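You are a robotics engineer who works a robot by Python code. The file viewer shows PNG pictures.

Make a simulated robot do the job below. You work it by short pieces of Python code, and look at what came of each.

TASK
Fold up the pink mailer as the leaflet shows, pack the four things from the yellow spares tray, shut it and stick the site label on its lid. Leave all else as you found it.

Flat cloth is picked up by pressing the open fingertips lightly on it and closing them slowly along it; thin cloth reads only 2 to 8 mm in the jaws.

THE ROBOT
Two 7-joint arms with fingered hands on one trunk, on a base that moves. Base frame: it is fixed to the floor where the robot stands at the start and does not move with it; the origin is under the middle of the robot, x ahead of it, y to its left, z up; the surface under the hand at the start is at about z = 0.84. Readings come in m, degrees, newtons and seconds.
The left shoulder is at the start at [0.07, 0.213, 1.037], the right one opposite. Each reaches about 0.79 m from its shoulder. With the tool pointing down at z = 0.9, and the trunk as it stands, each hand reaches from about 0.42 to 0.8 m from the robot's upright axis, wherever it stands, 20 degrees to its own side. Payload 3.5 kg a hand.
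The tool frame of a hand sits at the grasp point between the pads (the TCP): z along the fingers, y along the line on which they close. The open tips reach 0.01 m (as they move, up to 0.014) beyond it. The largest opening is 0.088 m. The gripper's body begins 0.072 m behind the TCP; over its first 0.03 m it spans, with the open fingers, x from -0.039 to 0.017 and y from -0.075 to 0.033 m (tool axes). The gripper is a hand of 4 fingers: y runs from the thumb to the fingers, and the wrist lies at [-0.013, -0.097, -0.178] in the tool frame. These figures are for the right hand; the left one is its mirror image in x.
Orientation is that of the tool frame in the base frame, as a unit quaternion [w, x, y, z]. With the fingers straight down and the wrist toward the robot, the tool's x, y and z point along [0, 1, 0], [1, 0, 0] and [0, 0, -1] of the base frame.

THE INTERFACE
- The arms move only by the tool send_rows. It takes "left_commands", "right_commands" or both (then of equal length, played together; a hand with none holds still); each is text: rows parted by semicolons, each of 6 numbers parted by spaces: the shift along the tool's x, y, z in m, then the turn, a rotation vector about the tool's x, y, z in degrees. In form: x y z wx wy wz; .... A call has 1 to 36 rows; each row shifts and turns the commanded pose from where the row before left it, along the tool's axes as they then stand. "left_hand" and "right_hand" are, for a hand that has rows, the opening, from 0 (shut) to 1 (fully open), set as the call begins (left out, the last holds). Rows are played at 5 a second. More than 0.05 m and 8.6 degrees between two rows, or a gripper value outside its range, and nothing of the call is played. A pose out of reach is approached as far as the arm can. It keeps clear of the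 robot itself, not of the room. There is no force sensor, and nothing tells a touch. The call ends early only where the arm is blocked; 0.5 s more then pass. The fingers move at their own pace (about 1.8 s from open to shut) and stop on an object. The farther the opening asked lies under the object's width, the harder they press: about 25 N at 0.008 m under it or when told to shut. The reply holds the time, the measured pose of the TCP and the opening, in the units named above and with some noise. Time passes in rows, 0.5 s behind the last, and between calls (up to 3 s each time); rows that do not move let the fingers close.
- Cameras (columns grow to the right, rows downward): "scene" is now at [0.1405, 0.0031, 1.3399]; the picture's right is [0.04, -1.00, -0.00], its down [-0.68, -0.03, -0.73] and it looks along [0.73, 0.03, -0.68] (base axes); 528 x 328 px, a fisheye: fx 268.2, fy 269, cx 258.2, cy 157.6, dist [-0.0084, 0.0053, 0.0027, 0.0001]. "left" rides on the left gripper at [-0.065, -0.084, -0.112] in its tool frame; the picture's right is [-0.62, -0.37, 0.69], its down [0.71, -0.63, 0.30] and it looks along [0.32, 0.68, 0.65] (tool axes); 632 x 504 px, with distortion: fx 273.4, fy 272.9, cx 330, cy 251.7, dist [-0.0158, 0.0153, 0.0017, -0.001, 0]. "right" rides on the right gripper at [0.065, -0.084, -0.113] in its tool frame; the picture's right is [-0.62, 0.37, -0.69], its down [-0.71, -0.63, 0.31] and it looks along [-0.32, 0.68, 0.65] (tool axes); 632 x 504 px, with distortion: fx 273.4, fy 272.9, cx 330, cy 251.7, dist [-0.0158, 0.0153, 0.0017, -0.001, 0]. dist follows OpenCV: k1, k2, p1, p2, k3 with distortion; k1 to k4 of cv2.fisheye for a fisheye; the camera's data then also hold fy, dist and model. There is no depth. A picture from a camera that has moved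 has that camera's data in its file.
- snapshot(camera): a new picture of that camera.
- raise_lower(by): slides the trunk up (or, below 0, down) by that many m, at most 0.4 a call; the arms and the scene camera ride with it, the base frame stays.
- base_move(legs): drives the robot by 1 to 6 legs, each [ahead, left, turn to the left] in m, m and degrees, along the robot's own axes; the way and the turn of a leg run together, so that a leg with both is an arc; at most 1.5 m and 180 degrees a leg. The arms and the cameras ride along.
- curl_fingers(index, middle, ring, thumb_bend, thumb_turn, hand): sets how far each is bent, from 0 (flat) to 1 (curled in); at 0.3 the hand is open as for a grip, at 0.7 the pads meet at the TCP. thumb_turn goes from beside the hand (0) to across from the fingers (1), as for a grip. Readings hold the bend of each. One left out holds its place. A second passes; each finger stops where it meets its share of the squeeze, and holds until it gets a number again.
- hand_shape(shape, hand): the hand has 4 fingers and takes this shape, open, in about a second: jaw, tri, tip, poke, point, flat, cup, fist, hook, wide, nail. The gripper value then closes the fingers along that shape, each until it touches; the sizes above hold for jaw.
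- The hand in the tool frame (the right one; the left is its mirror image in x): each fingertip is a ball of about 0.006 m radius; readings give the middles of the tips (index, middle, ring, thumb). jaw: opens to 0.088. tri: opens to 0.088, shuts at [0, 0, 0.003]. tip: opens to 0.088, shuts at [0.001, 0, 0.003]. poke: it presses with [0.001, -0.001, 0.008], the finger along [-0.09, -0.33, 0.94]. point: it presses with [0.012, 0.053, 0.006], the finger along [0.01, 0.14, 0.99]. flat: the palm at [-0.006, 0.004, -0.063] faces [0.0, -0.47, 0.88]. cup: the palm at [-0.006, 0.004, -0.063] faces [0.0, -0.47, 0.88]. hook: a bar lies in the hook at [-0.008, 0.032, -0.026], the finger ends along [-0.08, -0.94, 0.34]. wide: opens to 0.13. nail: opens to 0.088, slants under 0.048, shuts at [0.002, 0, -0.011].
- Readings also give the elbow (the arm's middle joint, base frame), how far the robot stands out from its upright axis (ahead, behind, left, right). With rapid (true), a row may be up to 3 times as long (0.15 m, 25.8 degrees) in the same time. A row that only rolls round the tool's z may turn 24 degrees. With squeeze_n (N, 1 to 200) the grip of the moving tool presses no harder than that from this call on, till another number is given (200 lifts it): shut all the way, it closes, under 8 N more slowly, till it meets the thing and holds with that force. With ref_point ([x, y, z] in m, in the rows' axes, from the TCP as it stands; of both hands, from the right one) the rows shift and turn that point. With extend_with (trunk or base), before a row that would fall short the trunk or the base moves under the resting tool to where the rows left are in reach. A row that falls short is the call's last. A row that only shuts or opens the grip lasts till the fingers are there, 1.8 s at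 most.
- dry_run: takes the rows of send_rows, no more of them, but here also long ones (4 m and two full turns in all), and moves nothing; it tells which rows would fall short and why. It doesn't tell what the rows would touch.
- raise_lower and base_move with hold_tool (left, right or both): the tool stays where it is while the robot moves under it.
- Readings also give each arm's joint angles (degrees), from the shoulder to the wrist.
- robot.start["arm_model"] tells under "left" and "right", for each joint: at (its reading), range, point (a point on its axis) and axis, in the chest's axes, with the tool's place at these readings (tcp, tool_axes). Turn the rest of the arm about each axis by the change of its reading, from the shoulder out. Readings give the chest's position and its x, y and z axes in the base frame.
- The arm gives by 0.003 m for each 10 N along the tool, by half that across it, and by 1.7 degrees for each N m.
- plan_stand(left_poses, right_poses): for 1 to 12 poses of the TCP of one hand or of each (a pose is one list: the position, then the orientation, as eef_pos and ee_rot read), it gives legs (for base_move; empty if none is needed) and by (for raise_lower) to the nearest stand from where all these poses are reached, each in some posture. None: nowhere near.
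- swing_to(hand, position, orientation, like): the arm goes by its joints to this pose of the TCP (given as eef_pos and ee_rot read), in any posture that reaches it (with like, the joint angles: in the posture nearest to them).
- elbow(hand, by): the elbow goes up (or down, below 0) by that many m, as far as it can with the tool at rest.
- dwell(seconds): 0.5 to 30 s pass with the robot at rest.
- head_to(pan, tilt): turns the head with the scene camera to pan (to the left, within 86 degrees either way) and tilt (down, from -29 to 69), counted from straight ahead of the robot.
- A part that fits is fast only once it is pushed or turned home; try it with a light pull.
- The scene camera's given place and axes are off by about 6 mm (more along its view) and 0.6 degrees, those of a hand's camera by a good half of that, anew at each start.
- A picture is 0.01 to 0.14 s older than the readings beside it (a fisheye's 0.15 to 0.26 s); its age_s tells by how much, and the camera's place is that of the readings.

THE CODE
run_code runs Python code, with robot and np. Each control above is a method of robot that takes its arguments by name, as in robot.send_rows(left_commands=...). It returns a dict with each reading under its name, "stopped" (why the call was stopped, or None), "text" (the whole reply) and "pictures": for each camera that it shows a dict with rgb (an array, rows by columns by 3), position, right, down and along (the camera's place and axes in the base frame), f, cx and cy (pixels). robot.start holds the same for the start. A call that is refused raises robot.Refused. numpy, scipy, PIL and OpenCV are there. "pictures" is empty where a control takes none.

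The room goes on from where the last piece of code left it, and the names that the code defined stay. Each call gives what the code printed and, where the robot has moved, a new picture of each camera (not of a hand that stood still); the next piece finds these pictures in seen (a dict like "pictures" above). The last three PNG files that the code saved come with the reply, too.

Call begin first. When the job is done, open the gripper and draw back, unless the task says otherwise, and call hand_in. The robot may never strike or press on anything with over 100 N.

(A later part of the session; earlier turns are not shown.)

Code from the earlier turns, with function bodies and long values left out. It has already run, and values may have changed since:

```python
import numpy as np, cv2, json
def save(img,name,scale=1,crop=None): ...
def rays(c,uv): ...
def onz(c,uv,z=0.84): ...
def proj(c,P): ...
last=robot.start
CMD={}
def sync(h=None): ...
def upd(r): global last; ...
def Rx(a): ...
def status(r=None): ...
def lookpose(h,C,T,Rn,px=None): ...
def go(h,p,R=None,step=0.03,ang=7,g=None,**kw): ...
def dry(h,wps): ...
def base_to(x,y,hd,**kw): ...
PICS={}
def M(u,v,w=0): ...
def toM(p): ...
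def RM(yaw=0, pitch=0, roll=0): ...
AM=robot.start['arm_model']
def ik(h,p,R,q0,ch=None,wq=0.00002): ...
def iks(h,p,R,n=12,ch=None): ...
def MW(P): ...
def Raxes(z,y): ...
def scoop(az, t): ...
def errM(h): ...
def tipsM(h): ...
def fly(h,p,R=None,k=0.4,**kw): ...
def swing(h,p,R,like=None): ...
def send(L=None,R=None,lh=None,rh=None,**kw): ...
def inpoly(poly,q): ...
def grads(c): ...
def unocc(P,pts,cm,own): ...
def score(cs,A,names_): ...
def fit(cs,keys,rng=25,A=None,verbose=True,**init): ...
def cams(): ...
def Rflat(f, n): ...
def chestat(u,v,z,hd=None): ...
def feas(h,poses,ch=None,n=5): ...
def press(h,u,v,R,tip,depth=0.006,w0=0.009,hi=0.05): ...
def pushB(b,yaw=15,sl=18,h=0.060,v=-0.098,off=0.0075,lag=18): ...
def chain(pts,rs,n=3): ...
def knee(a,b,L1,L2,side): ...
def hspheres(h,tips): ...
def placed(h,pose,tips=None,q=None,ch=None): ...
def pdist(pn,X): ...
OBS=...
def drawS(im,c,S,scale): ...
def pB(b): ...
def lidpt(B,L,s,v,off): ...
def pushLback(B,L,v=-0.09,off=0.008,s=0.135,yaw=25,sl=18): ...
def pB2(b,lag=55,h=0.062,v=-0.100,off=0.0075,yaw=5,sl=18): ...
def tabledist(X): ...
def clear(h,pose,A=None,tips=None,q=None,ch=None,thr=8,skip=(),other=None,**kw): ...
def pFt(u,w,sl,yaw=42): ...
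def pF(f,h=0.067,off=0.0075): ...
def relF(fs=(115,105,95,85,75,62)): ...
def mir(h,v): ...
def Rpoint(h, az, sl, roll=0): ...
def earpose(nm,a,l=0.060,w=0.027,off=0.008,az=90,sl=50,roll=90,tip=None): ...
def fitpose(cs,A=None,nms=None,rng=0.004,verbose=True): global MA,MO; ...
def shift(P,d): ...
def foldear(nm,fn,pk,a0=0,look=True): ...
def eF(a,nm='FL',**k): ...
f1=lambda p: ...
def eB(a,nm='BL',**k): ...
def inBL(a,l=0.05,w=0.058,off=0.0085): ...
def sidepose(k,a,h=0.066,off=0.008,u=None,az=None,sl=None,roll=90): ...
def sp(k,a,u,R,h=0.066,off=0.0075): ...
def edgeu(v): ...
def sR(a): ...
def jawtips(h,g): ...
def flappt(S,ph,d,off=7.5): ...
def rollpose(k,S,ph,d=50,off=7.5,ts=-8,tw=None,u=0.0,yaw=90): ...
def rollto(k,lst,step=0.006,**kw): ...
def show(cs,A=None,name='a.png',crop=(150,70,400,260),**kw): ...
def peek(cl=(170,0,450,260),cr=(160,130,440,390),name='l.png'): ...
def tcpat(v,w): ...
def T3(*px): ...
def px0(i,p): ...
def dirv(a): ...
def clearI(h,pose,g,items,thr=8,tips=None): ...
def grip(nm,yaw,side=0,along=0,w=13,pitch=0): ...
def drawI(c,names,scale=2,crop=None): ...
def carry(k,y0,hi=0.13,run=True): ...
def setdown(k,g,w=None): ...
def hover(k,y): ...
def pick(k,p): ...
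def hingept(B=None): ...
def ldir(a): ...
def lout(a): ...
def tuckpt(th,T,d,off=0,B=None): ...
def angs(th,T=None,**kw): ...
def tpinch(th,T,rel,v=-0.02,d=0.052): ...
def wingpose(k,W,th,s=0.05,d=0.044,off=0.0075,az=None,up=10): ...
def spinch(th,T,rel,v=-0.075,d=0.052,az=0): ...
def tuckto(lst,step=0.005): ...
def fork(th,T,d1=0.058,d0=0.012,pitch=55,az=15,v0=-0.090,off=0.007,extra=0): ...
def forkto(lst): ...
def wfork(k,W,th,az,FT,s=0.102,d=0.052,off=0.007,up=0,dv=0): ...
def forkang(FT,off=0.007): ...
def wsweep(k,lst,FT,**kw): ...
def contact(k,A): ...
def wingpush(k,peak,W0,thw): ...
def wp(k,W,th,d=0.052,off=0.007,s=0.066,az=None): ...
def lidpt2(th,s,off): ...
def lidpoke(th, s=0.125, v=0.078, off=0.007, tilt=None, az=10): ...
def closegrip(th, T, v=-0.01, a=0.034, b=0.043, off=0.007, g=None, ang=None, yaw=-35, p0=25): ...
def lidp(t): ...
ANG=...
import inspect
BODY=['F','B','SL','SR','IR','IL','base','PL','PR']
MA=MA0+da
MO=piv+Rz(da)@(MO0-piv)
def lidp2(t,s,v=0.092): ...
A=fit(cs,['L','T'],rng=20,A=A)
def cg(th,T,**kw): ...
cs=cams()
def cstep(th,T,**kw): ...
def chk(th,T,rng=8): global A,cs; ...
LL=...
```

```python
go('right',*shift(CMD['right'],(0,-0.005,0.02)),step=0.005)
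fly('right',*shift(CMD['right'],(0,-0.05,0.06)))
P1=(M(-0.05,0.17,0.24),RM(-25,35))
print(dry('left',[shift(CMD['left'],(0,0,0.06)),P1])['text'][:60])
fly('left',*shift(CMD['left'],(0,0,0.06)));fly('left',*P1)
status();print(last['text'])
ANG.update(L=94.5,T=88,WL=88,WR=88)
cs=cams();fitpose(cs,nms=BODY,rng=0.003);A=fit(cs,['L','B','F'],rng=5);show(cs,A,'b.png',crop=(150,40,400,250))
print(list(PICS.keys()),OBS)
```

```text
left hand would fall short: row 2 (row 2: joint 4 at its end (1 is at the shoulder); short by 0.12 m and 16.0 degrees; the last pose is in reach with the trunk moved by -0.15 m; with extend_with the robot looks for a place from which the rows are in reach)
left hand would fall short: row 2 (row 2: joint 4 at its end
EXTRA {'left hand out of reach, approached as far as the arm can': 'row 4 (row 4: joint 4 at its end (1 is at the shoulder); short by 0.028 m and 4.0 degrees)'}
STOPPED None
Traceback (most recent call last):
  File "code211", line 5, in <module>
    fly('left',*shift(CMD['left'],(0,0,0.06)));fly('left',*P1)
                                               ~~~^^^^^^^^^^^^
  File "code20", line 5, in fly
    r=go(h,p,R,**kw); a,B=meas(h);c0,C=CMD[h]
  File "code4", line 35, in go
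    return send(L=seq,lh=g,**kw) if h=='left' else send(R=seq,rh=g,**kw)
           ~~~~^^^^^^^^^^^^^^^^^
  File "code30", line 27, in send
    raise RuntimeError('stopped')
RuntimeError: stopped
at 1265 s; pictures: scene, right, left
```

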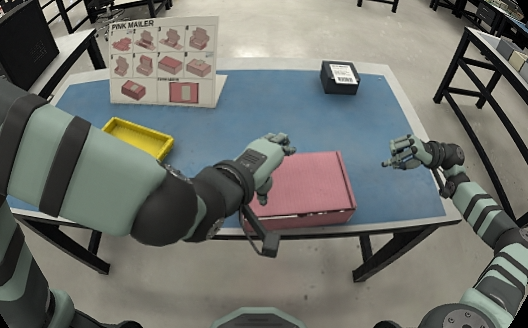

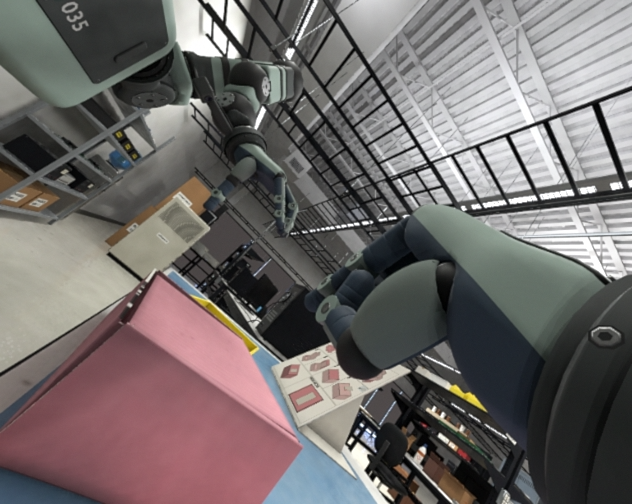

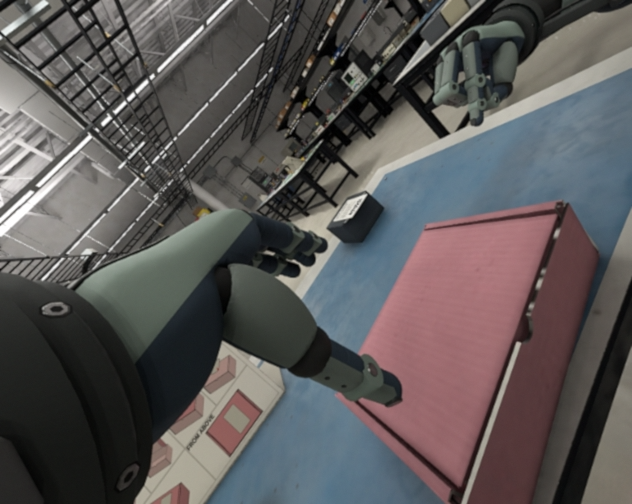

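```python
def ok(h,poses):
    t=dry(h,poses)['text'];return t.startswith('every')
P1=(M(0.08,0.20,0.22),RM(-35,35))
if ok('left',[P1]): fly('left',*P1)
status();print(last['text'])
ANG.update(L=94.5,T=88,WL=88,WR=88)
cs=cams();fitpose(cs,nms=BODY,rng=0.003);A=fit(cs,['L','B','F'],rng=5);show(cs,A,'b.png',crop=(150,40,400,250))
print(list(PICS.keys()),OBS)
for k in ('lab1','lab2'):
    if k in PICS: print(k,type(PICS[k]))
```

```text
every row is in reach
left pos [0.6647 0.2349 1.0591] err [ 0.0009 -0.0002 -0.0005] angerr 0.3 open 0.082 jaw q [127.8, 60.4, 54.6, 130.3, 15.3, 27.4, -65.2]
right pos [ 0.4729 -0.1078  1.003 ] err [0.001  0.0012 0.0014] angerr 0.1 open 0.0 poke q [55.5, 69.0, 101.9, 77.8, -41.6, -84.3, -72.0]
t 1269.7 base [0.1328, 0.2844, -18.2] chest [0.1351, 0.2824, 1.1376] stopped None
time_s: 1269.7
left_eef_pos: [0.6647, 0.2349, 1.0591]
left_ee_rot: [0.281, 0.894, 0.332, 0.106]
left_opening: 0.082
left_shape: jaw
left_bend: [0.3, 0.3, 0.3, 0.35, 0.97]
left_fingertips: [[-0.0048, 0.0488, 0.0013], [0.0091, 0.0507, 0.0029], [0.0226, 0.0511, 0.0001], [0.0004, -0.0509, 0.0014]]
left_joint angles: [127.8, 60.4, 54.6, 130.3, 15.3, 27.4, -65.2]
left_elbow: [0.4768, 0.656, 1.2249]
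right_eef_pos: [0.4729, -0.1078, 1.003]
right_ee_rot: [0.078, 0.13, 0.847, 0.509]
right_opening: 0.0
right_shape: poke
right_bend: [0.72, 0.93, 0.95, 1.0, 1.0]
right_fingertips: [[0.0028, -0.0031, 0.0001], [-0.0083, -0.0028, -0.0404], [-0.0215, -0.0063, -0.0454], [0.005, -0.0023, -0.0338]]
right_joint angles: [55.5, 69.0, 101.9, 77.8, -41.6, -84.3, -72.0]
right_elbow: [0.1541, -0.2261, 1.0659]
left joints allow a turn about the tool's z of: [170.0, -20.0]
trunk travel left (down, up): [-0.7, 0.14]
robot x, y, heading: [0.1328, 0.2844, -18.2]
stands out: [0.578, 0.265, 0.528, 0.541]
chest position: [0.1351, 0.2824, 1.1376]
chest axes: [[0.9512, -0.3085, -0.0027], [0.3085, 0.9512, 0.0005], [0.0024, -0.0013, 1.0]]
head pan, tilt: [0.0, 52.1]
pose d [-0.7  0. ] -0.16
{'L': 93.5, 'B': 88.0, 'F': 91.0}
['s1', 'r1', 'l1', 'leaf1', 'leaf2', 'leaf3', 'tray1', 'lab1', 'm1', 'm2', 'lab2'] {'disp': (array([ 0.903, -0.279,  0.84 ]), -18, (0.073, 0.06, 0.08)), 'tray': (array([0.8052, 0.4877, 0.84  ]), np.float64(-130.63818931527445), (np.float64(0.13605522532370384), np.float64(0.11352184624987753), np.float64(0.03902564065696612)))}
lab1 <class 'dict'>
lab2 <class 'dict'>
at 1272 s; pictures: scene, left, b.png
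```

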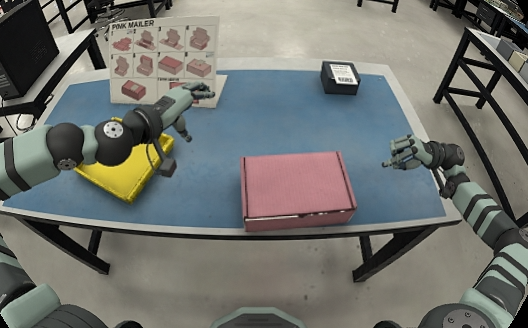

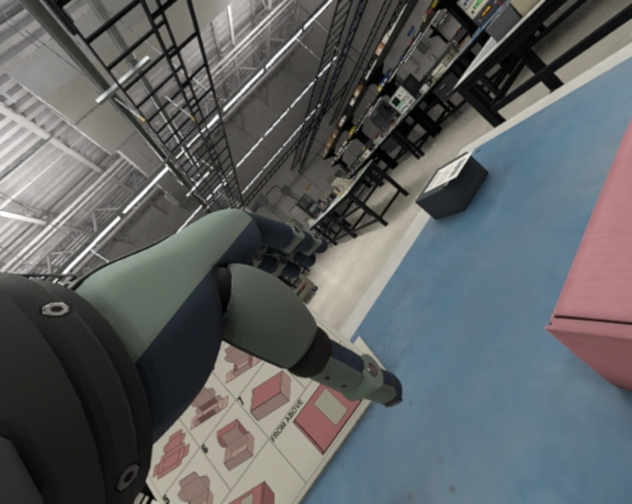

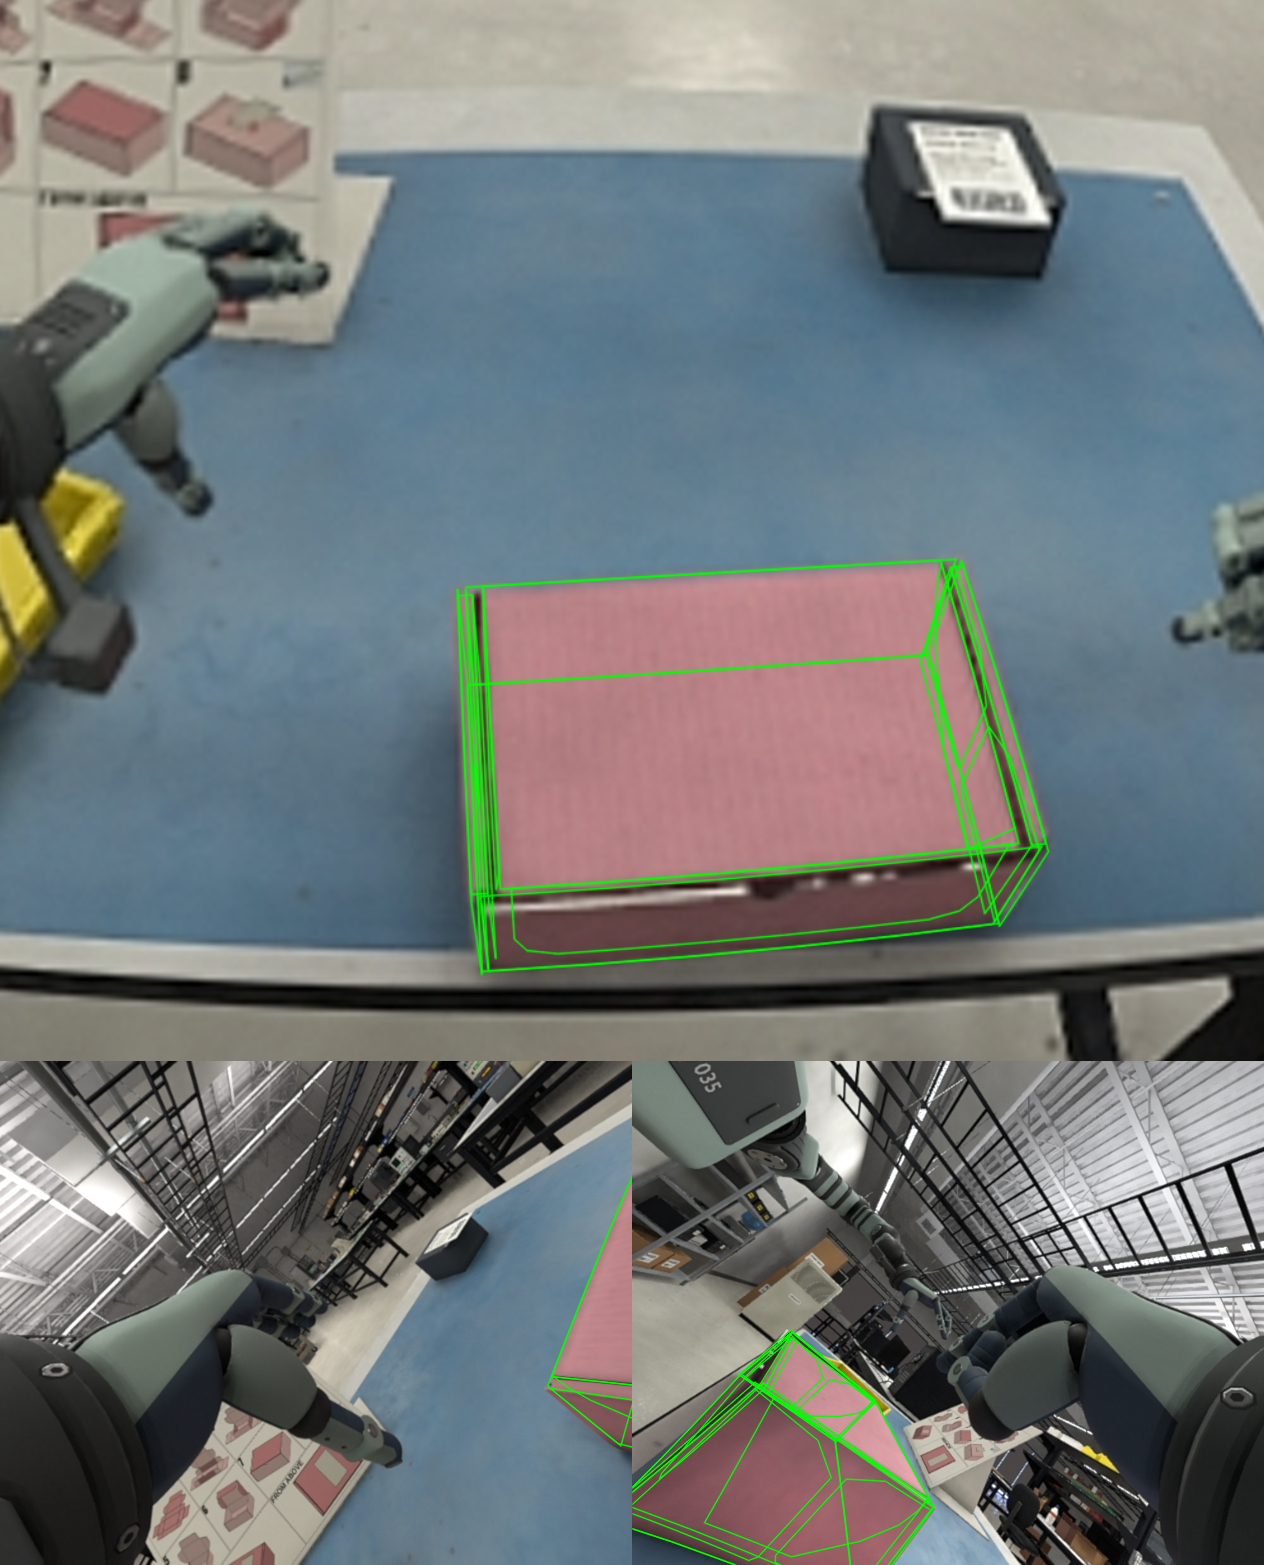

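```python
for k in ('lab1','lab2'):
    c=PICS[k];px=proj(c,np.array([[0.88,-0.27,0.91]]))[0];print(k,px,c['position'])
    x,y=[int(a) for a in px];save(c['rgb'],k+'.png',scale=5,crop=(max(0,x-110),max(0,y-90),x+110,y+90))
from PIL import Image
im=np.hstack([PICS[k]['rgb'] for k in ('leaf2','leaf3') if PICS[k]['rgb'].shape==PICS['leaf3']['rgb'].shape]);save(im,'leaf.png',scale=1.3)
```

```text
lab1 [184.8399 229.4219] [ 0.7163 -0.2198  1.1036]
lab2 [257.8558  82.2581] [ 0.8367 -0.2817  1.0645]
at 1272 s; pictures: lab1.png, lab2.png, leaf.png
```

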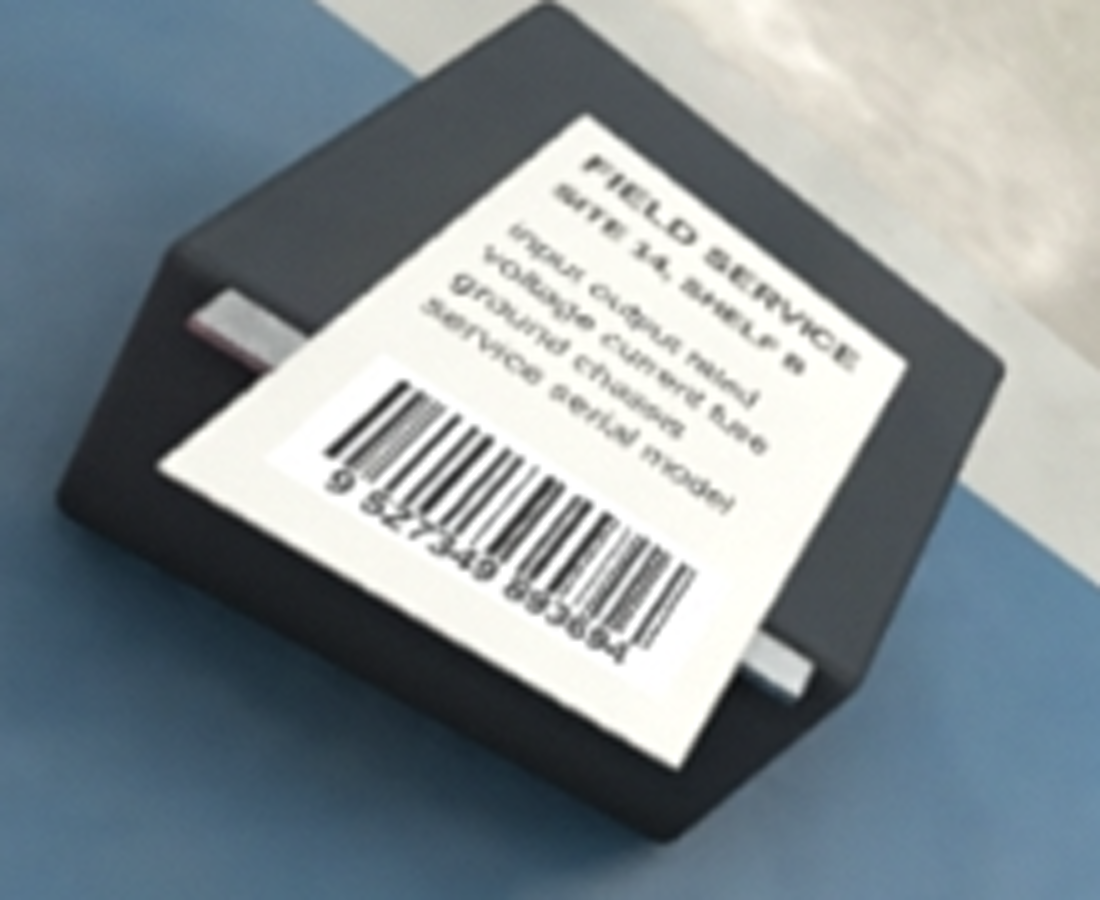

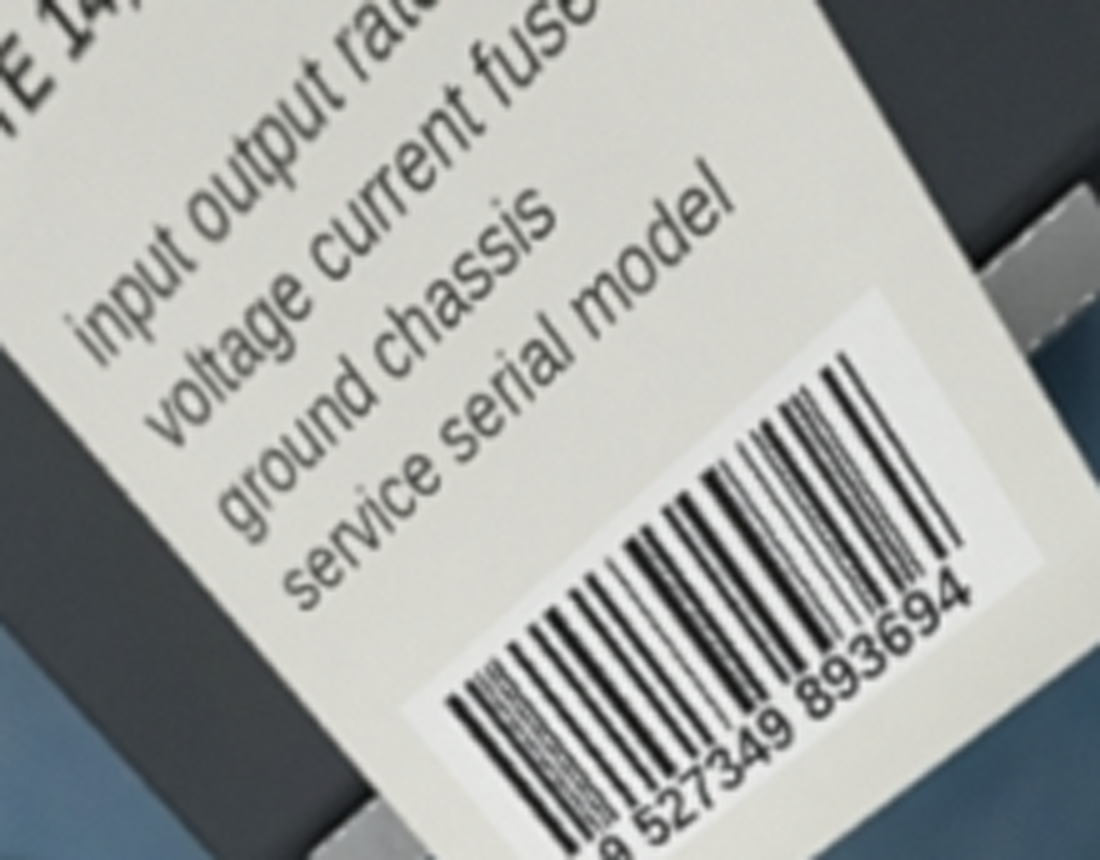

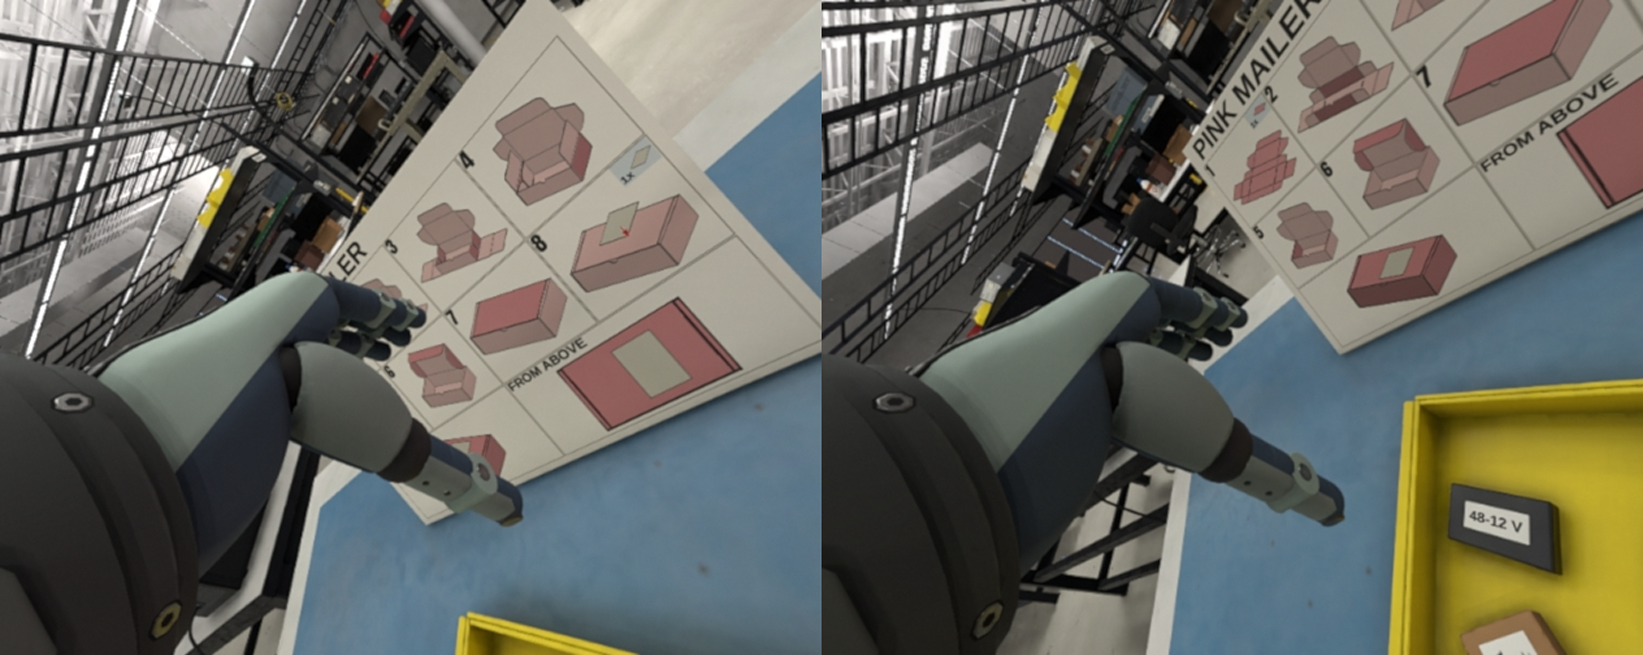

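```python
print(np.array(AM['right']['range']),np.array(AM['left']['range']))
LF=np.array([[0.8458,-0.2204,0.918],[0.8227,-0.2921,0.918]]);print(toM(LF),MO,MA,[edgeu(v) for v in (-0.4,-0.2,0,0.2)])
print(toM(np.array([0.1328,0.2844,0])))
```

```text
[[ -66.  170.]
 [ -23.  147.]
 [-147.  147.]
 [   2.  144.]
 [ -84.   84.]
 [-115.  115.]
 [-172.  172.]] [[ -66.  170.]
 [ -23.  147.]
 [-147.  147.]
 [   2.  144.]
 [ -84.   84.]
 [-115.  115.]
 [-172.  172.]]
[[ 0.3671 -0.198   0.078 ]
 [ 0.3619 -0.2732  0.078 ]] [0.5372 0.0601 0.84  ] -13.918776472595544 [np.float64(-0.12671811348768647), np.float64(-0.11227238025678539), np.float64(-0.09782664702588437), np.float64(-0.08338091379498325)]
[-0.4464  0.1204 -0.84  ]
at 1272 s; pictures: none, as the robot has not moved
```

```python
import itertools,time
t0=time.time()
res=[]
for h in ('right','left'):
  for (bu,bv,hd,z) in [(-0.41,-0.05,-4,1.05),(-0.41,-0.05,-4,1.15),(-0.41,-0.2,-4,1.10),(-0.41,0.05,-20,1.10),(-0.42,-0.35,-4,1.1),(-0.42,-0.2,-25,1.1)]:
    for az in (-34,-4,26):
        ch=chestat(bu,bv,z,hd);s=iks(h,M(0.375,-0.236,0.078),scoop(az,0) if False else scoop(az,0),n=4,ch=ch)
        if s: print(h,(bu,bv,hd,z),az,round(s[0][0]),s[0][1].round(0),s[0][2].round(2))
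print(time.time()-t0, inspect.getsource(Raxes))
```

```text
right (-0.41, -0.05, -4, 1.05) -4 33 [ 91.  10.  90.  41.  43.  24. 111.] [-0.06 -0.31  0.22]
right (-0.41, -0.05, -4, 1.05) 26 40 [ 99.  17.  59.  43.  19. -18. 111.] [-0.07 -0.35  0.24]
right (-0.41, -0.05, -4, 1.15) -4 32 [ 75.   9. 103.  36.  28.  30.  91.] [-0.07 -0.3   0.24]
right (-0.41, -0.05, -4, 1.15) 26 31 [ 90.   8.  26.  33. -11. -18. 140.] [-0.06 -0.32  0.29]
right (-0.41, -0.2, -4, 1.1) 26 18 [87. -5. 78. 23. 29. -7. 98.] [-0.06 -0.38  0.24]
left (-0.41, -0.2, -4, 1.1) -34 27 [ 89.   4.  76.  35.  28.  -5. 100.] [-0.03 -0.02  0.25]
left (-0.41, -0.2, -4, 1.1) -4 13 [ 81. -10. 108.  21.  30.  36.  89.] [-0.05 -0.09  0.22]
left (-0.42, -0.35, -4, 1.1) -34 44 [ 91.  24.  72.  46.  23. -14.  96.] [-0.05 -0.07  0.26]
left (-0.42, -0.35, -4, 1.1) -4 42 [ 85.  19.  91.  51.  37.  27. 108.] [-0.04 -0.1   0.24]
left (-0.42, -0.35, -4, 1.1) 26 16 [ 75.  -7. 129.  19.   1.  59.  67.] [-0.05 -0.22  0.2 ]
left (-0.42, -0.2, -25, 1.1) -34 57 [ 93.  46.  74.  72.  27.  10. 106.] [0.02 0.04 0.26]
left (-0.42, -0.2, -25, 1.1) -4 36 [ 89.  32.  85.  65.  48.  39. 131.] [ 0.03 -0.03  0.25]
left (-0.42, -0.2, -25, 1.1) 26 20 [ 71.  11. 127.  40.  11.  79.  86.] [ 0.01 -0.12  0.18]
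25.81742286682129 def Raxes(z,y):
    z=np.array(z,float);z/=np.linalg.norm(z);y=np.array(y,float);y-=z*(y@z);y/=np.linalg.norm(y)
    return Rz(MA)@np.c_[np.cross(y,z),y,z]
at 1272 s; pictures: none, as the robot has not moved
```

```python
c=PICS['lab1'];x0,y0=184-110,229-90
pts={'FL':(157,467),'FR':(679,771),'BL':(588,114),'BR':(908,364),'barL_f':(187,325),'barL_b':(228,288),'barR_f':(797,700),'barR_b':(812,662),'dFL':(172,243),'dFR':(862,680),'dBL':(545,2),'dBR':(1004,370)}
W={}
for k,(a,b) in pts.items():
    W[k]=onz(c,np.array([[x0+(a+.5)/5-.5,y0+(b+.5)/5-.5]]),0.918)[0]
o=(W['FL']+W['FR'])/2;e2=W['FL']-W['FR'];e2/=np.linalg.norm(e2);e1=np.cross(e2,[0,0,1])
for k in W: print(k,W[k].round(4),(np.array([(W[k]-o)@e1,(W[k]-o)@e2])*1000).round(1))
```

```text
FL [ 0.8473 -0.2231  0.918 ] [-0.  37.8]
FR [ 0.8238 -0.295   0.918 ] [ -0.  -37.8]
BL [ 0.9552 -0.2587  0.918 ] [113.6  37.5]
BR [ 0.9318 -0.3301  0.918 ] [113.5 -37.6]
barL_f [ 0.8712 -0.2194  0.918 ] [21.5 48.8]
barL_b [ 0.8802 -0.2216  0.918 ] [30.7 49.5]
barR_f [ 0.8422 -0.3127  0.918 ] [ 23.  -48.9]
barR_b [ 0.8505 -0.3147  0.918 ] [ 31.5 -48.2]
dFL [ 0.8841 -0.2139  0.918 ] [32.1 58. ]
dFR [ 0.8502 -0.3243  0.918 ] [ 34.2 -57.5]
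dBL [ 0.9802 -0.2461  0.918 ] [133.4  57.3]
dBR [ 0.9451 -0.3549  0.918 ] [133.9 -57. ]
at 1272 s; pictures: none, as the robot has not moved
```

```python
P=(M(0.05,-0.24,0.27),RM(60,55))
if ok('right',[P]): fly('right',*P)
b=M(-0.41,-0.05,0);base_to(b[0],b[1],-18.2);upd(robot.dwell(seconds=1.5));sync()
upd(robot.hand_shape(shape='tri',hand='right'));upd(robot.dwell(seconds=1.5))
status();print(last['right_fingertips'],last['right_bend'],toM(np.r_[last['robot x, y, heading'][:2],0]))
```

```text
every row is in reach
left pos [0.6575 0.0575 1.0596] err [ 0.      0.     -0.0001] angerr 0.0 open 0.082 jaw q [127.7, 60.2, 54.6, 130.3, 15.2, 27.6, -65.2]
right pos [ 0.5209 -0.3578  1.1075] err [0. 0. 0.] angerr 0.0 open 0.0802 tri q [95.9, 80.8, 79.6, 84.8, -11.0, -59.7, -83.9]
t 1283.1 base [0.1257, 0.1117, -17.8] chest [0.1298, 0.1091, 1.137] stopped None
[[0.0072, 0.0491, 0.0022], [-0.0068, 0.0505, 0.0031], [-0.0215, -0.0063, -0.0454], [0.0009, -0.0501, 0.001]] [0.31, 0.3, 0.95, 0.35, 0.97] [-0.4118 -0.0489 -0.84  ]
at 1283 s; pictures: scene, right, left
```

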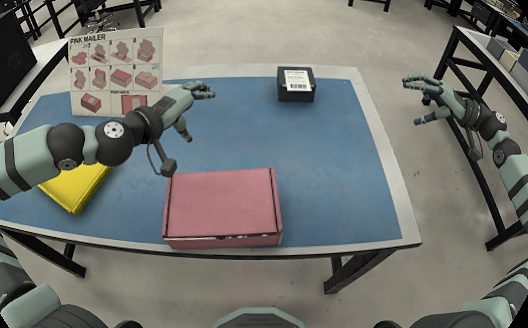

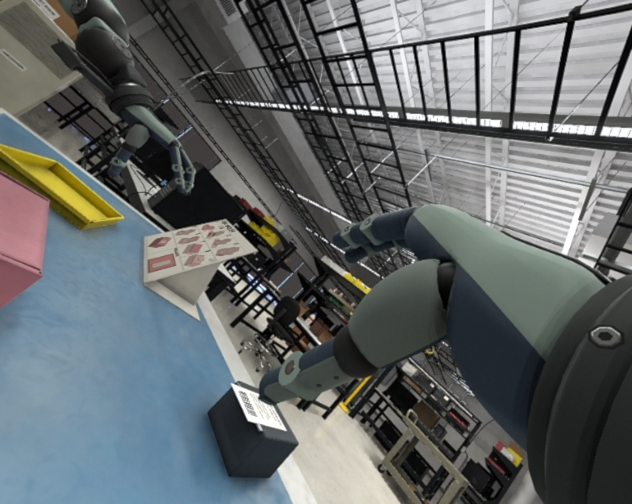

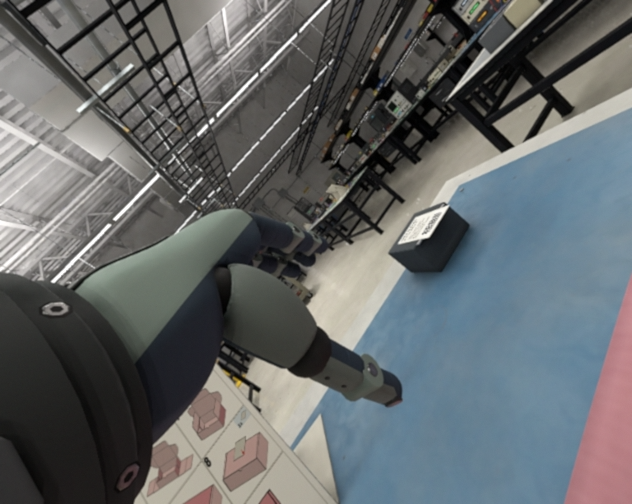

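```python
RSC=scoop(-4,0)
Pp=(M(0.24,-0.26,0.22),RSC)
f=feas('right',[Pp,(M(0.30,-0.232,0.09),RSC),(M(0.37,-0.236,0.078),RSC),(M(0.36,-0.236,0.13),RSC)]);print(f)
swing('right',*Pp,like=f[1][0]);status()
for g in (0.4,0.2,0.0):
    go('right',*Pp,g=g);upd(robot.dwell(seconds=1));print(g,last['right_opening'],last['right_fingertips'],last['right_bend'])
```

```text
(array([22., 37., 30., 35.]), array([[108.,  33.,  81.,  95.,  62.,  31., 146.],
       [ 93.,  21.,  71.,  74.,  38.,  33., 135.],
       [ 88.,   7.,  68.,  40.,  31.,  17., 125.],
       [ 95.,  12.,  71.,  50.,  38.,  19., 127.]]))
left pos [0.6587 0.0601 1.0589] err [ 0.0012  0.0026 -0.0008] angerr 0.2 open 0.082 jaw q [127.6, 60.3, 54.5, 130.5, 15.0, 27.8, -65.4]
right pos [ 0.7067 -0.2503  1.0605] err [-0.0009 -0.0003  0.0005] angerr 0.3 open 0.0802 tri q [108.5, 33.6, 80.5, 95.8, 62.4, 30.7, 146.7]
t 1290.7 base [0.1257, 0.1117, -17.8] chest [0.131, 0.108, 1.1377] stopped None
0.4 0.0358 [[0.007, 0.0227, 0.0034], [-0.0082, 0.0238, 0.0032], [-0.0215, -0.0063, -0.0454], [-0.0004, -0.0242, 0.0022]] [0.54, 0.54, 0.95, 0.53, 1.0]
0.2 0.018 [[0.0073, 0.0151, 0.0031], [-0.0088, 0.0149, 0.0041], [-0.021, -0.0063, -0.0465], [0.0001, -0.015, 0.0031]] [0.62, 0.62, 0.95, 0.62, 1.0]
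0.0 0.0 [[0.0071, -0.0022, 0.0007], [-0.0083, -0.0083, -0.0029], [-0.0209, -0.0042, -0.0545], [0.0022, 0.0119, -0.0034]] [0.72, 0.75, 1.0, 0.75, 1.0]
at 1301 s; pictures: scene, right
```

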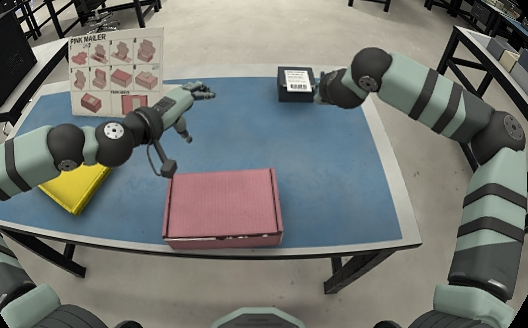

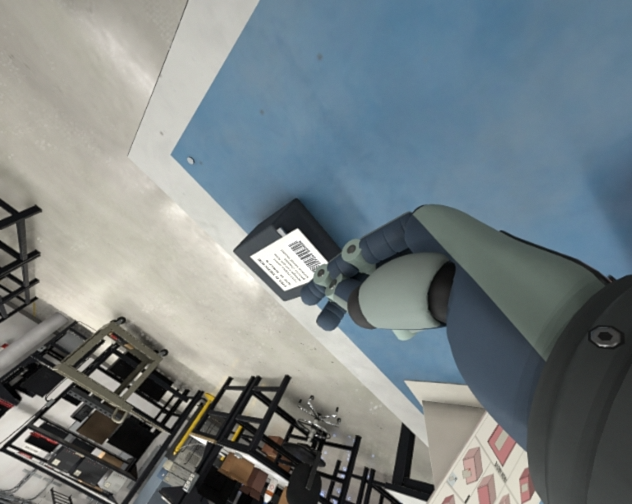

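```python
go('right',*Pp,g=0.45)
Pn=(M(0.295,-0.231,0.082),RSC)
grip=(M(0.37,-0.236,0.078),RSC)
othr={**placed('right',grip,q=f[1][2]),**{k+'2':v for k,v in placed('right',Pn,q=f[1][1]).items()}}
for C in [(0.22,-0.05,0.16),(0.2,-0.03,0.14),(0.26,-0.03,0.15)]:
  for Rn in [RM(-35,55),RM(-20,70,0),RM(-20,60,30),RM(-20,60,-30)]:
    for px in [(450,170),(480,300)]:
        P=lookpose('left',M(*C),M(0.37,-0.236,0.078),Rn,px=px)
        q,e=ik('left',*P,np.array(last['left_joint angles']));rg=np.array(AM['left']['range'])
        print(C,px,toM(P[0]).round(3),round(e,4),np.minimum(q-rg[:,0],rg[:,1]-q).min().round(0),clear('left',P,ANG,q=q,other=othr,thr=30))
```

```text
(0.22, -0.05, 0.16) (450, 170) [ 0.36  -0.091  0.111] 0.0001 30.0 
(0.22, -0.05, 0.16) (480, 300) [ 0.353 -0.128  0.151] 0.0029 10.0 
(0.22, -0.05, 0.16) (450, 170) [ 0.361 -0.092  0.116] 0.0001 30.0 
(0.22, -0.05, 0.16) (480, 300) [ 0.353 -0.127  0.15 ] 0.0028 10.0 
(0.22, -0.05, 0.16) (450, 170) [ 0.363 -0.106  0.15 ] 0.0 29.0 
(0.22, -0.05, 0.16) (480, 300) [ 0.339 -0.147  0.17 ] 0.0009 11.0 
(0.22, -0.05, 0.16) (450, 170) [ 0.34  -0.09   0.072] 0.0001 31.0 
(0.22, -0.05, 0.16) (480, 300) [ 0.355 -0.111  0.117] 0.0001 23.0 
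(0.2, -0.03, 0.14) (450, 170) [ 0.344 -0.073  0.104] 0.0 39.0 
(0.2, -0.03, 0.14) (480, 300) [ 0.333 -0.107  0.147] 0.0001 32.0 
(0.2, -0.03, 0.14) (450, 170) [ 0.345 -0.074  0.11 ] 0.0 39.0 
(0.2, -0.03, 0.14) (480, 300) [ 0.334 -0.107  0.146] 0.0001 32.0 
(0.2, -0.03, 0.14) (450, 170) [ 0.344 -0.085  0.145] 0.0 38.0 
(0.2, -0.03, 0.14) (480, 300) [ 0.317 -0.126  0.167] 0.0001 36.0 
(0.2, -0.03, 0.14) (450, 170) [ 0.327 -0.075  0.065] 0.0 40.0 
(0.2, -0.03, 0.14) (480, 300) [ 0.338 -0.093  0.113] 0.0001 34.0 arm/B:0 arm/L:0 arm/SL:1 arm/WL:1 arm/IL:2 arm/PL:2 arm/BL:3
(0.26, -0.03, 0.15) (450, 170) [ 0.39  -0.097  0.104] 0.033 9.0 
(0.26, -0.03, 0.15) (480, 300) [ 0.377 -0.13   0.143] 0.0451 9.0 
(0.26, -0.03, 0.15) (450, 170) [ 0.392 -0.099  0.111] 0.0315 9.0 
(0.26, -0.03, 0.15) (480, 300) [ 0.377 -0.13   0.143] 0.0451 9.0 
(0.26, -0.03, 0.15) (450, 170) [ 0.391 -0.111  0.143] 0.0204 9.0 
(0.26, -0.03, 0.15) (480, 300) [ 0.36  -0.146  0.164] 0.0399 9.0 
(0.26, -0.03, 0.15) (450, 170) [ 0.372 -0.094  0.066] 0.0357 9.0 
(0.26, -0.03, 0.15) (480, 300) [ 0.381 -0.115  0.109] 0.0395 9.0
at 1305 s; pictures: scene, right
```

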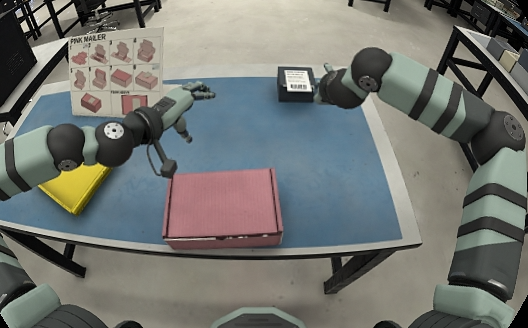

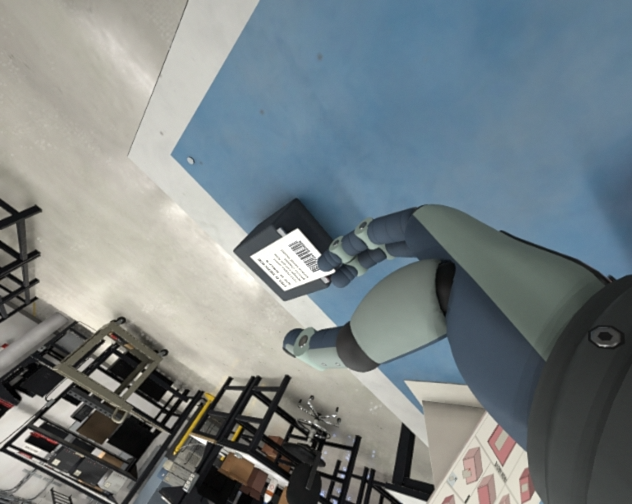

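```python
PL=lookpose('left',M(0.21,-0.04,0.15),M(0.37,-0.236,0.078),RM(-35,55),px=(450,170))
mid=(M(0.28,-0.05,0.2),PL[1])
if ok('left',[mid,PL]): fly('left',*mid);fly('left',*PL)
if ok('right',[Pn]): fly('right',*Pn);fly('right',*Pn)
cs=cams();PICS['lb']=cs;status()
def lcrop(cs,T=None,r=70,scale=4.5,name='b.png',marks=None):
    T=M(0.385,-0.236,0.078) if T is None else T;ims=[]
    for c in cs:
        x,y=proj(c,T[None])[0];x0,y0=int(x)-r,int(y)-r;im=cv2.copyMakeBorder(c['rgb'],300,300,300,300,cv2.BORDER_CONSTANT)[y0+300:y0+300+2*r,x0+300:x0+300+2*r]
        im=cv2.resize(im,None,fx=scale,fy=scale,interpolation=cv2.INTER_CUBIC).copy()
        if marks is not None:
            for a in proj(c,np.array(marks)): cv2.circle(im,(int((a[0]-x0+.5)*scale),int((a[1]-y0+.5)*scale)),3,(255,0,0),-1)
        ims.append(im);print('crop origin',x0,y0)
    Image.fromarray(np.hstack(ims)).save(name)
import cv2
lcrop(cs[1:],r=80,scale=4,marks=[W[k] for k in ('FL','FR','BL','BR')])
```

```text
every row is in reach
every row is in reach
left pos [ 0.8608 -0.1052  0.947 ] err [ 0.0004 -0.0003 -0.001 ] angerr 0.4 open 0.082 jaw q [91.6, 12.2, 56.6, 44.7, -7.4, -7.5, -69.7]
right pos [ 0.7698 -0.2342  0.9224] err [0.0011 0.0005 0.0002] angerr 0.1 open 0.0384 tri q [93.0, 22.2, 71.0, 76.6, 38.5, 35.4, 135.1]
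t 1315.5 base [0.1257, 0.1117, -17.8] chest [0.1324, 0.1078, 1.1371] stopped None
crop origin 355 100
crop origin 170 235
at 1318 s; pictures: scene, right, left, b.png
```

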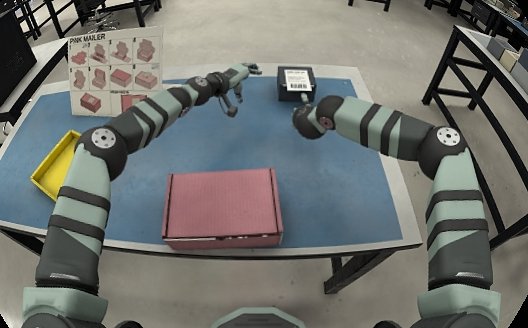

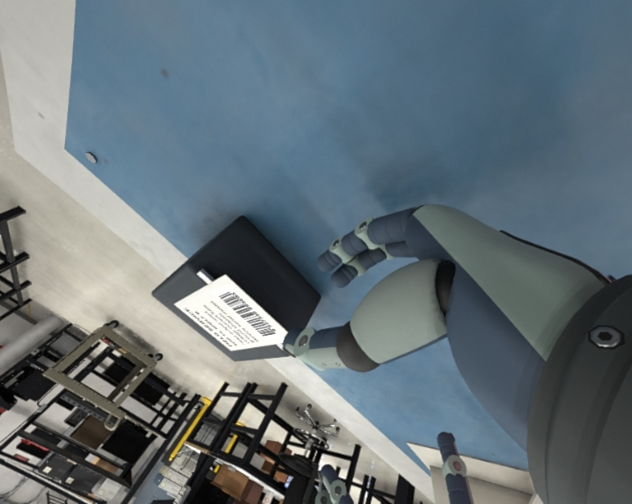

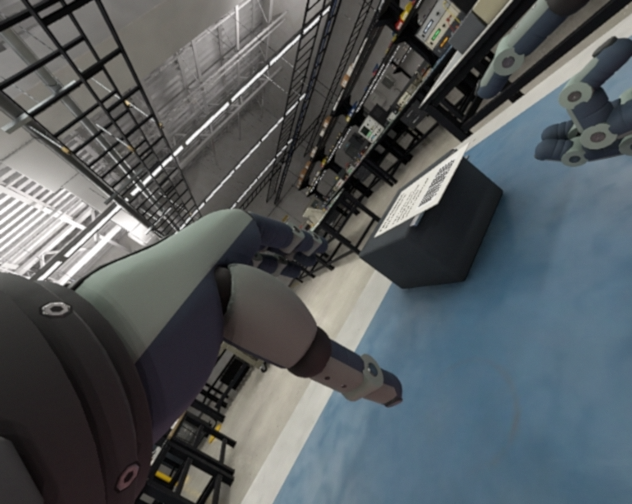

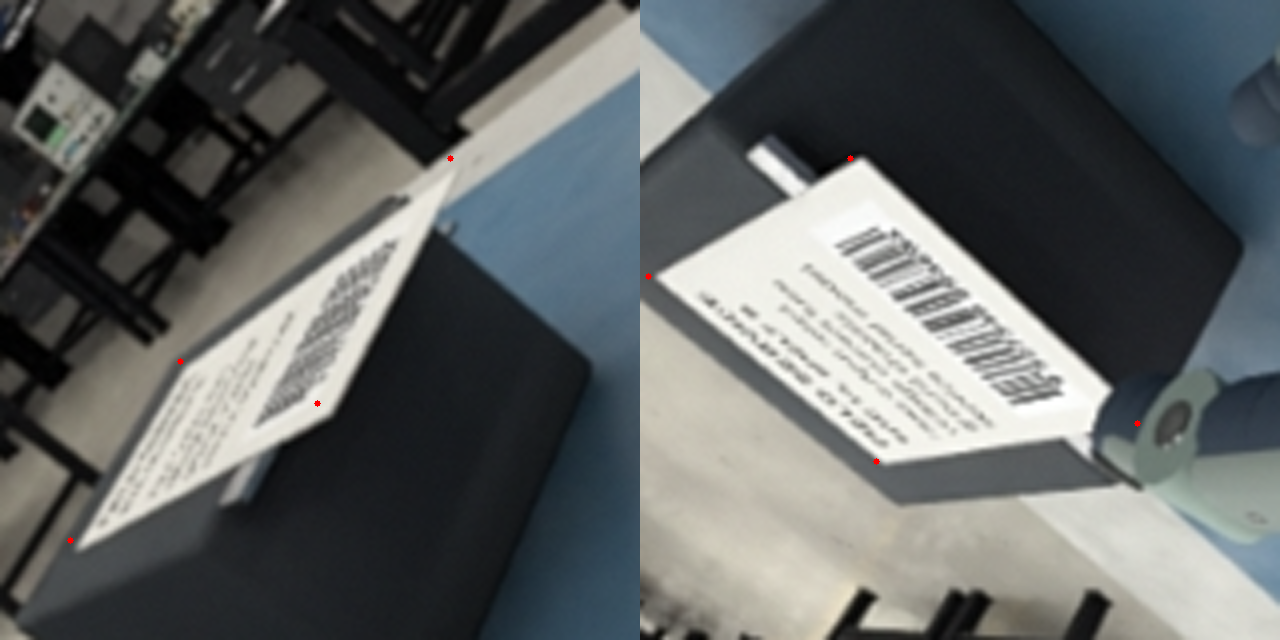

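```python
def P_(o,xy,s=4): return np.array([o[0]+(xy[0]+.5)/s-.5,o[1]+(xy[1]+.5)/s-.5])
Lp={k:P_((355,100),v) for k,v in dict(FR=(461,166),FL=(333,417),BL=(77,551),BR=(187,368)).items()}
Rp={k:P_((170,235),v) for k,v in dict(FR=(222,157),BR=(17,277),BL=(245,465)).items()}
Op={k:P_((x0,y0),pts[k],5) for k in ('FL','FR','BL','BR')}
def tri2(obs):
    A_=np.zeros((3,3));b_=np.zeros(3);ds=[]
    for c,px in obs:
        d=np.array(rays(c,np.array([px]))).reshape(-1)[-3:];d=d/np.linalg.norm(d);Pm=np.eye(3)-np.outer(d,d);A_+=Pm;b_+=Pm@np.array(c['position']);ds.append((Pm,np.array(c['position'])))
    x=np.linalg.solve(A_,b_);return x,[round(float(np.linalg.norm(Pm@(x-p))*1000),1) for Pm,p in ds]
LAB={}
for k in Lp:
    obs=[(cs[1],Lp[k]),(PICS['lab1'],Op[k])]+([(cs[2],Rp[k])] if k in Rp else [])
    x,r=tri2(obs);LAB[k]=x;print(k,(toM(x)*1000).round(1),r,(toM(tri2([obs[0],obs[2]])[0])*1000).round(1) if k in Rp else '')
print(tipsM('right'))
print(np.linalg.norm(LAB['FL']-LAB['FR']),np.linalg.norm(LAB['FL']-LAB['BL']),np.linalg.norm(LAB['FR']-LAB['BR']))
```

```text
FR [ 364.  -275.4   75.9] [1.2, 1.2, 1.0] [ 362.8 -274.5   76. ]
FL [ 370.8 -200.3   73.8] [1.2, 1.2] 
BL [ 483.4 -207.5   76.1] [1.8, 1.6, 1.7] [ 481.5 -206.5   76.3]
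BR [ 477.7 -283.2   76.1] [1.5, 1.3, 1.3] [ 476.  -282.2   76.1]
[[ 299.3 -238.1   56.8]
 [ 299.4 -222.    56. ]
 [ 251.9 -205.8   89.1]
 [ 299.9 -230.3  109.9]]
0.07544395729545829 0.1128201865988498 0.11405013212174935
at 1318 s; pictures: none, as the robot has not moved
```

```python
RSC=scoop(-4.2,0);G0=M(0.3715,-0.2377,0.0760);zax=RSC[:,2]
fly('right',G0-0.03*zax,RSC,g=0.22,step=0.012);fly('right',G0-0.03*zax,RSC)
go('right',G0,RSC,step=0.005);print(errM('right'),tipsM('right'))
cs=cams();lcrop(cs[1:],r=80,scale=4,marks=list(LAB.values())+list(MW(tipsM('right')[[0,1,3]]/1000)))
```

```text
[ 1.1  0.  -1.1] [[ 375.9 -245.7   59.3]
 [ 375.7 -231.4   58.9]
 [ 328.3 -213.3   80.7]
 [ 375.  -237.7   91.2]]
crop origin 355 100
crop origin 233 227
at 1326 s; pictures: scene, right, b.png
```

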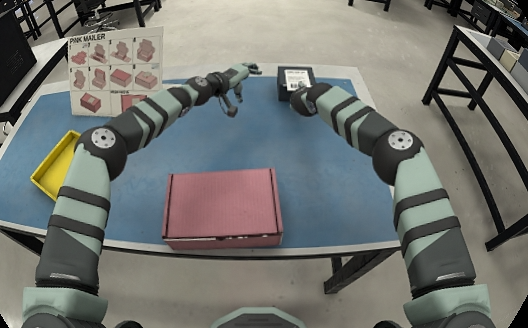

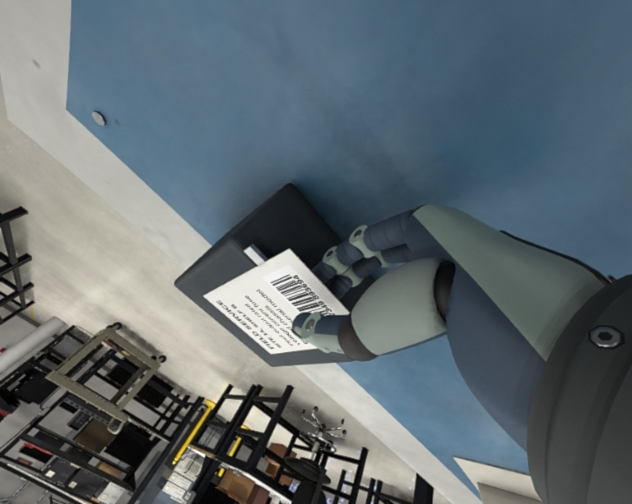

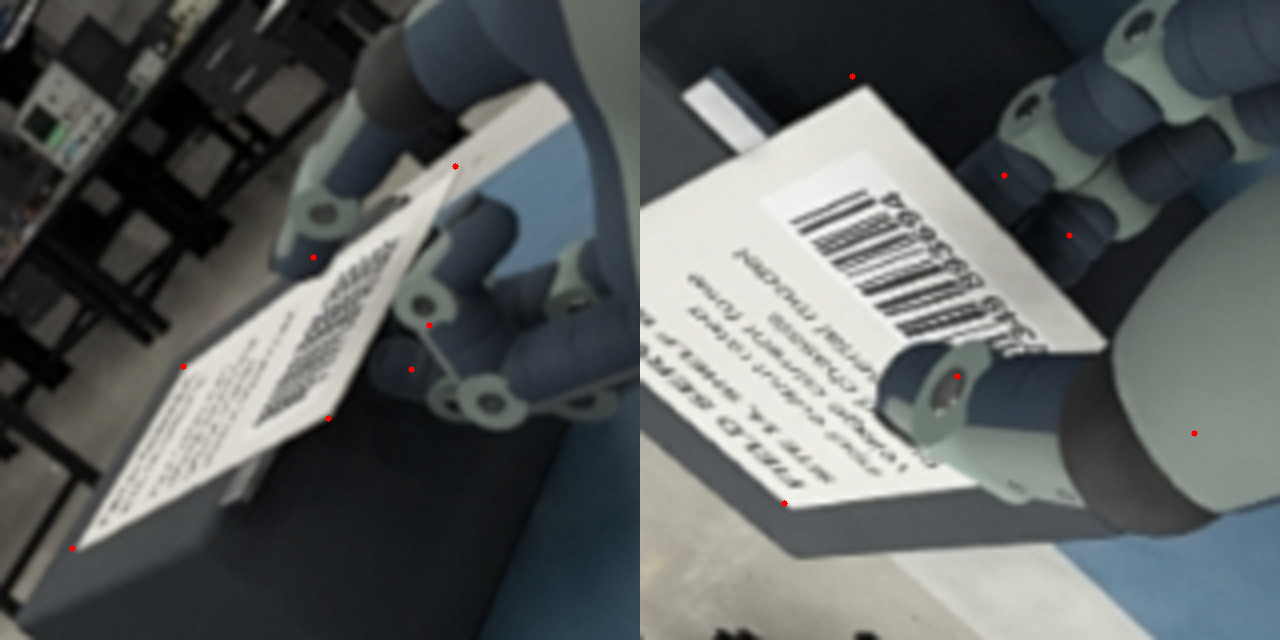

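```python
go('right',G0+np.array([0,0,0.0005])+0.001*zax,RSC)
send(R=[CMD['right']]*6,rh=0.0,squeeze_n=8);upd(robot.dwell(seconds=1))
print(errM('right'),tipsM('right'),last['right_opening'],last['right_bend'],last['right_fingertips'])
cs=cams();lcrop(cs[1:],r=80,scale=4,marks=list(LAB.values()))
```

```text
[-0.2 -0.4  0.3] [[ 376.  -246.5   74.1]
 [ 375.8 -231.7   71.9]
 [ 319.  -213.3   80.5]
 [ 373.8 -237.8   81.3]] 0.0 [0.7, 0.7, 1.0, 0.7, 1.0] [[0.008, 0.0027, 0.0044], [-0.0067, 0.0049, 0.003], [-0.0206, -0.0038, -0.055], [-0.0005, -0.0045, 0.0015]]
crop origin 355 100
crop origin 233 228
at 1335 s; pictures: scene, right, b.png
```

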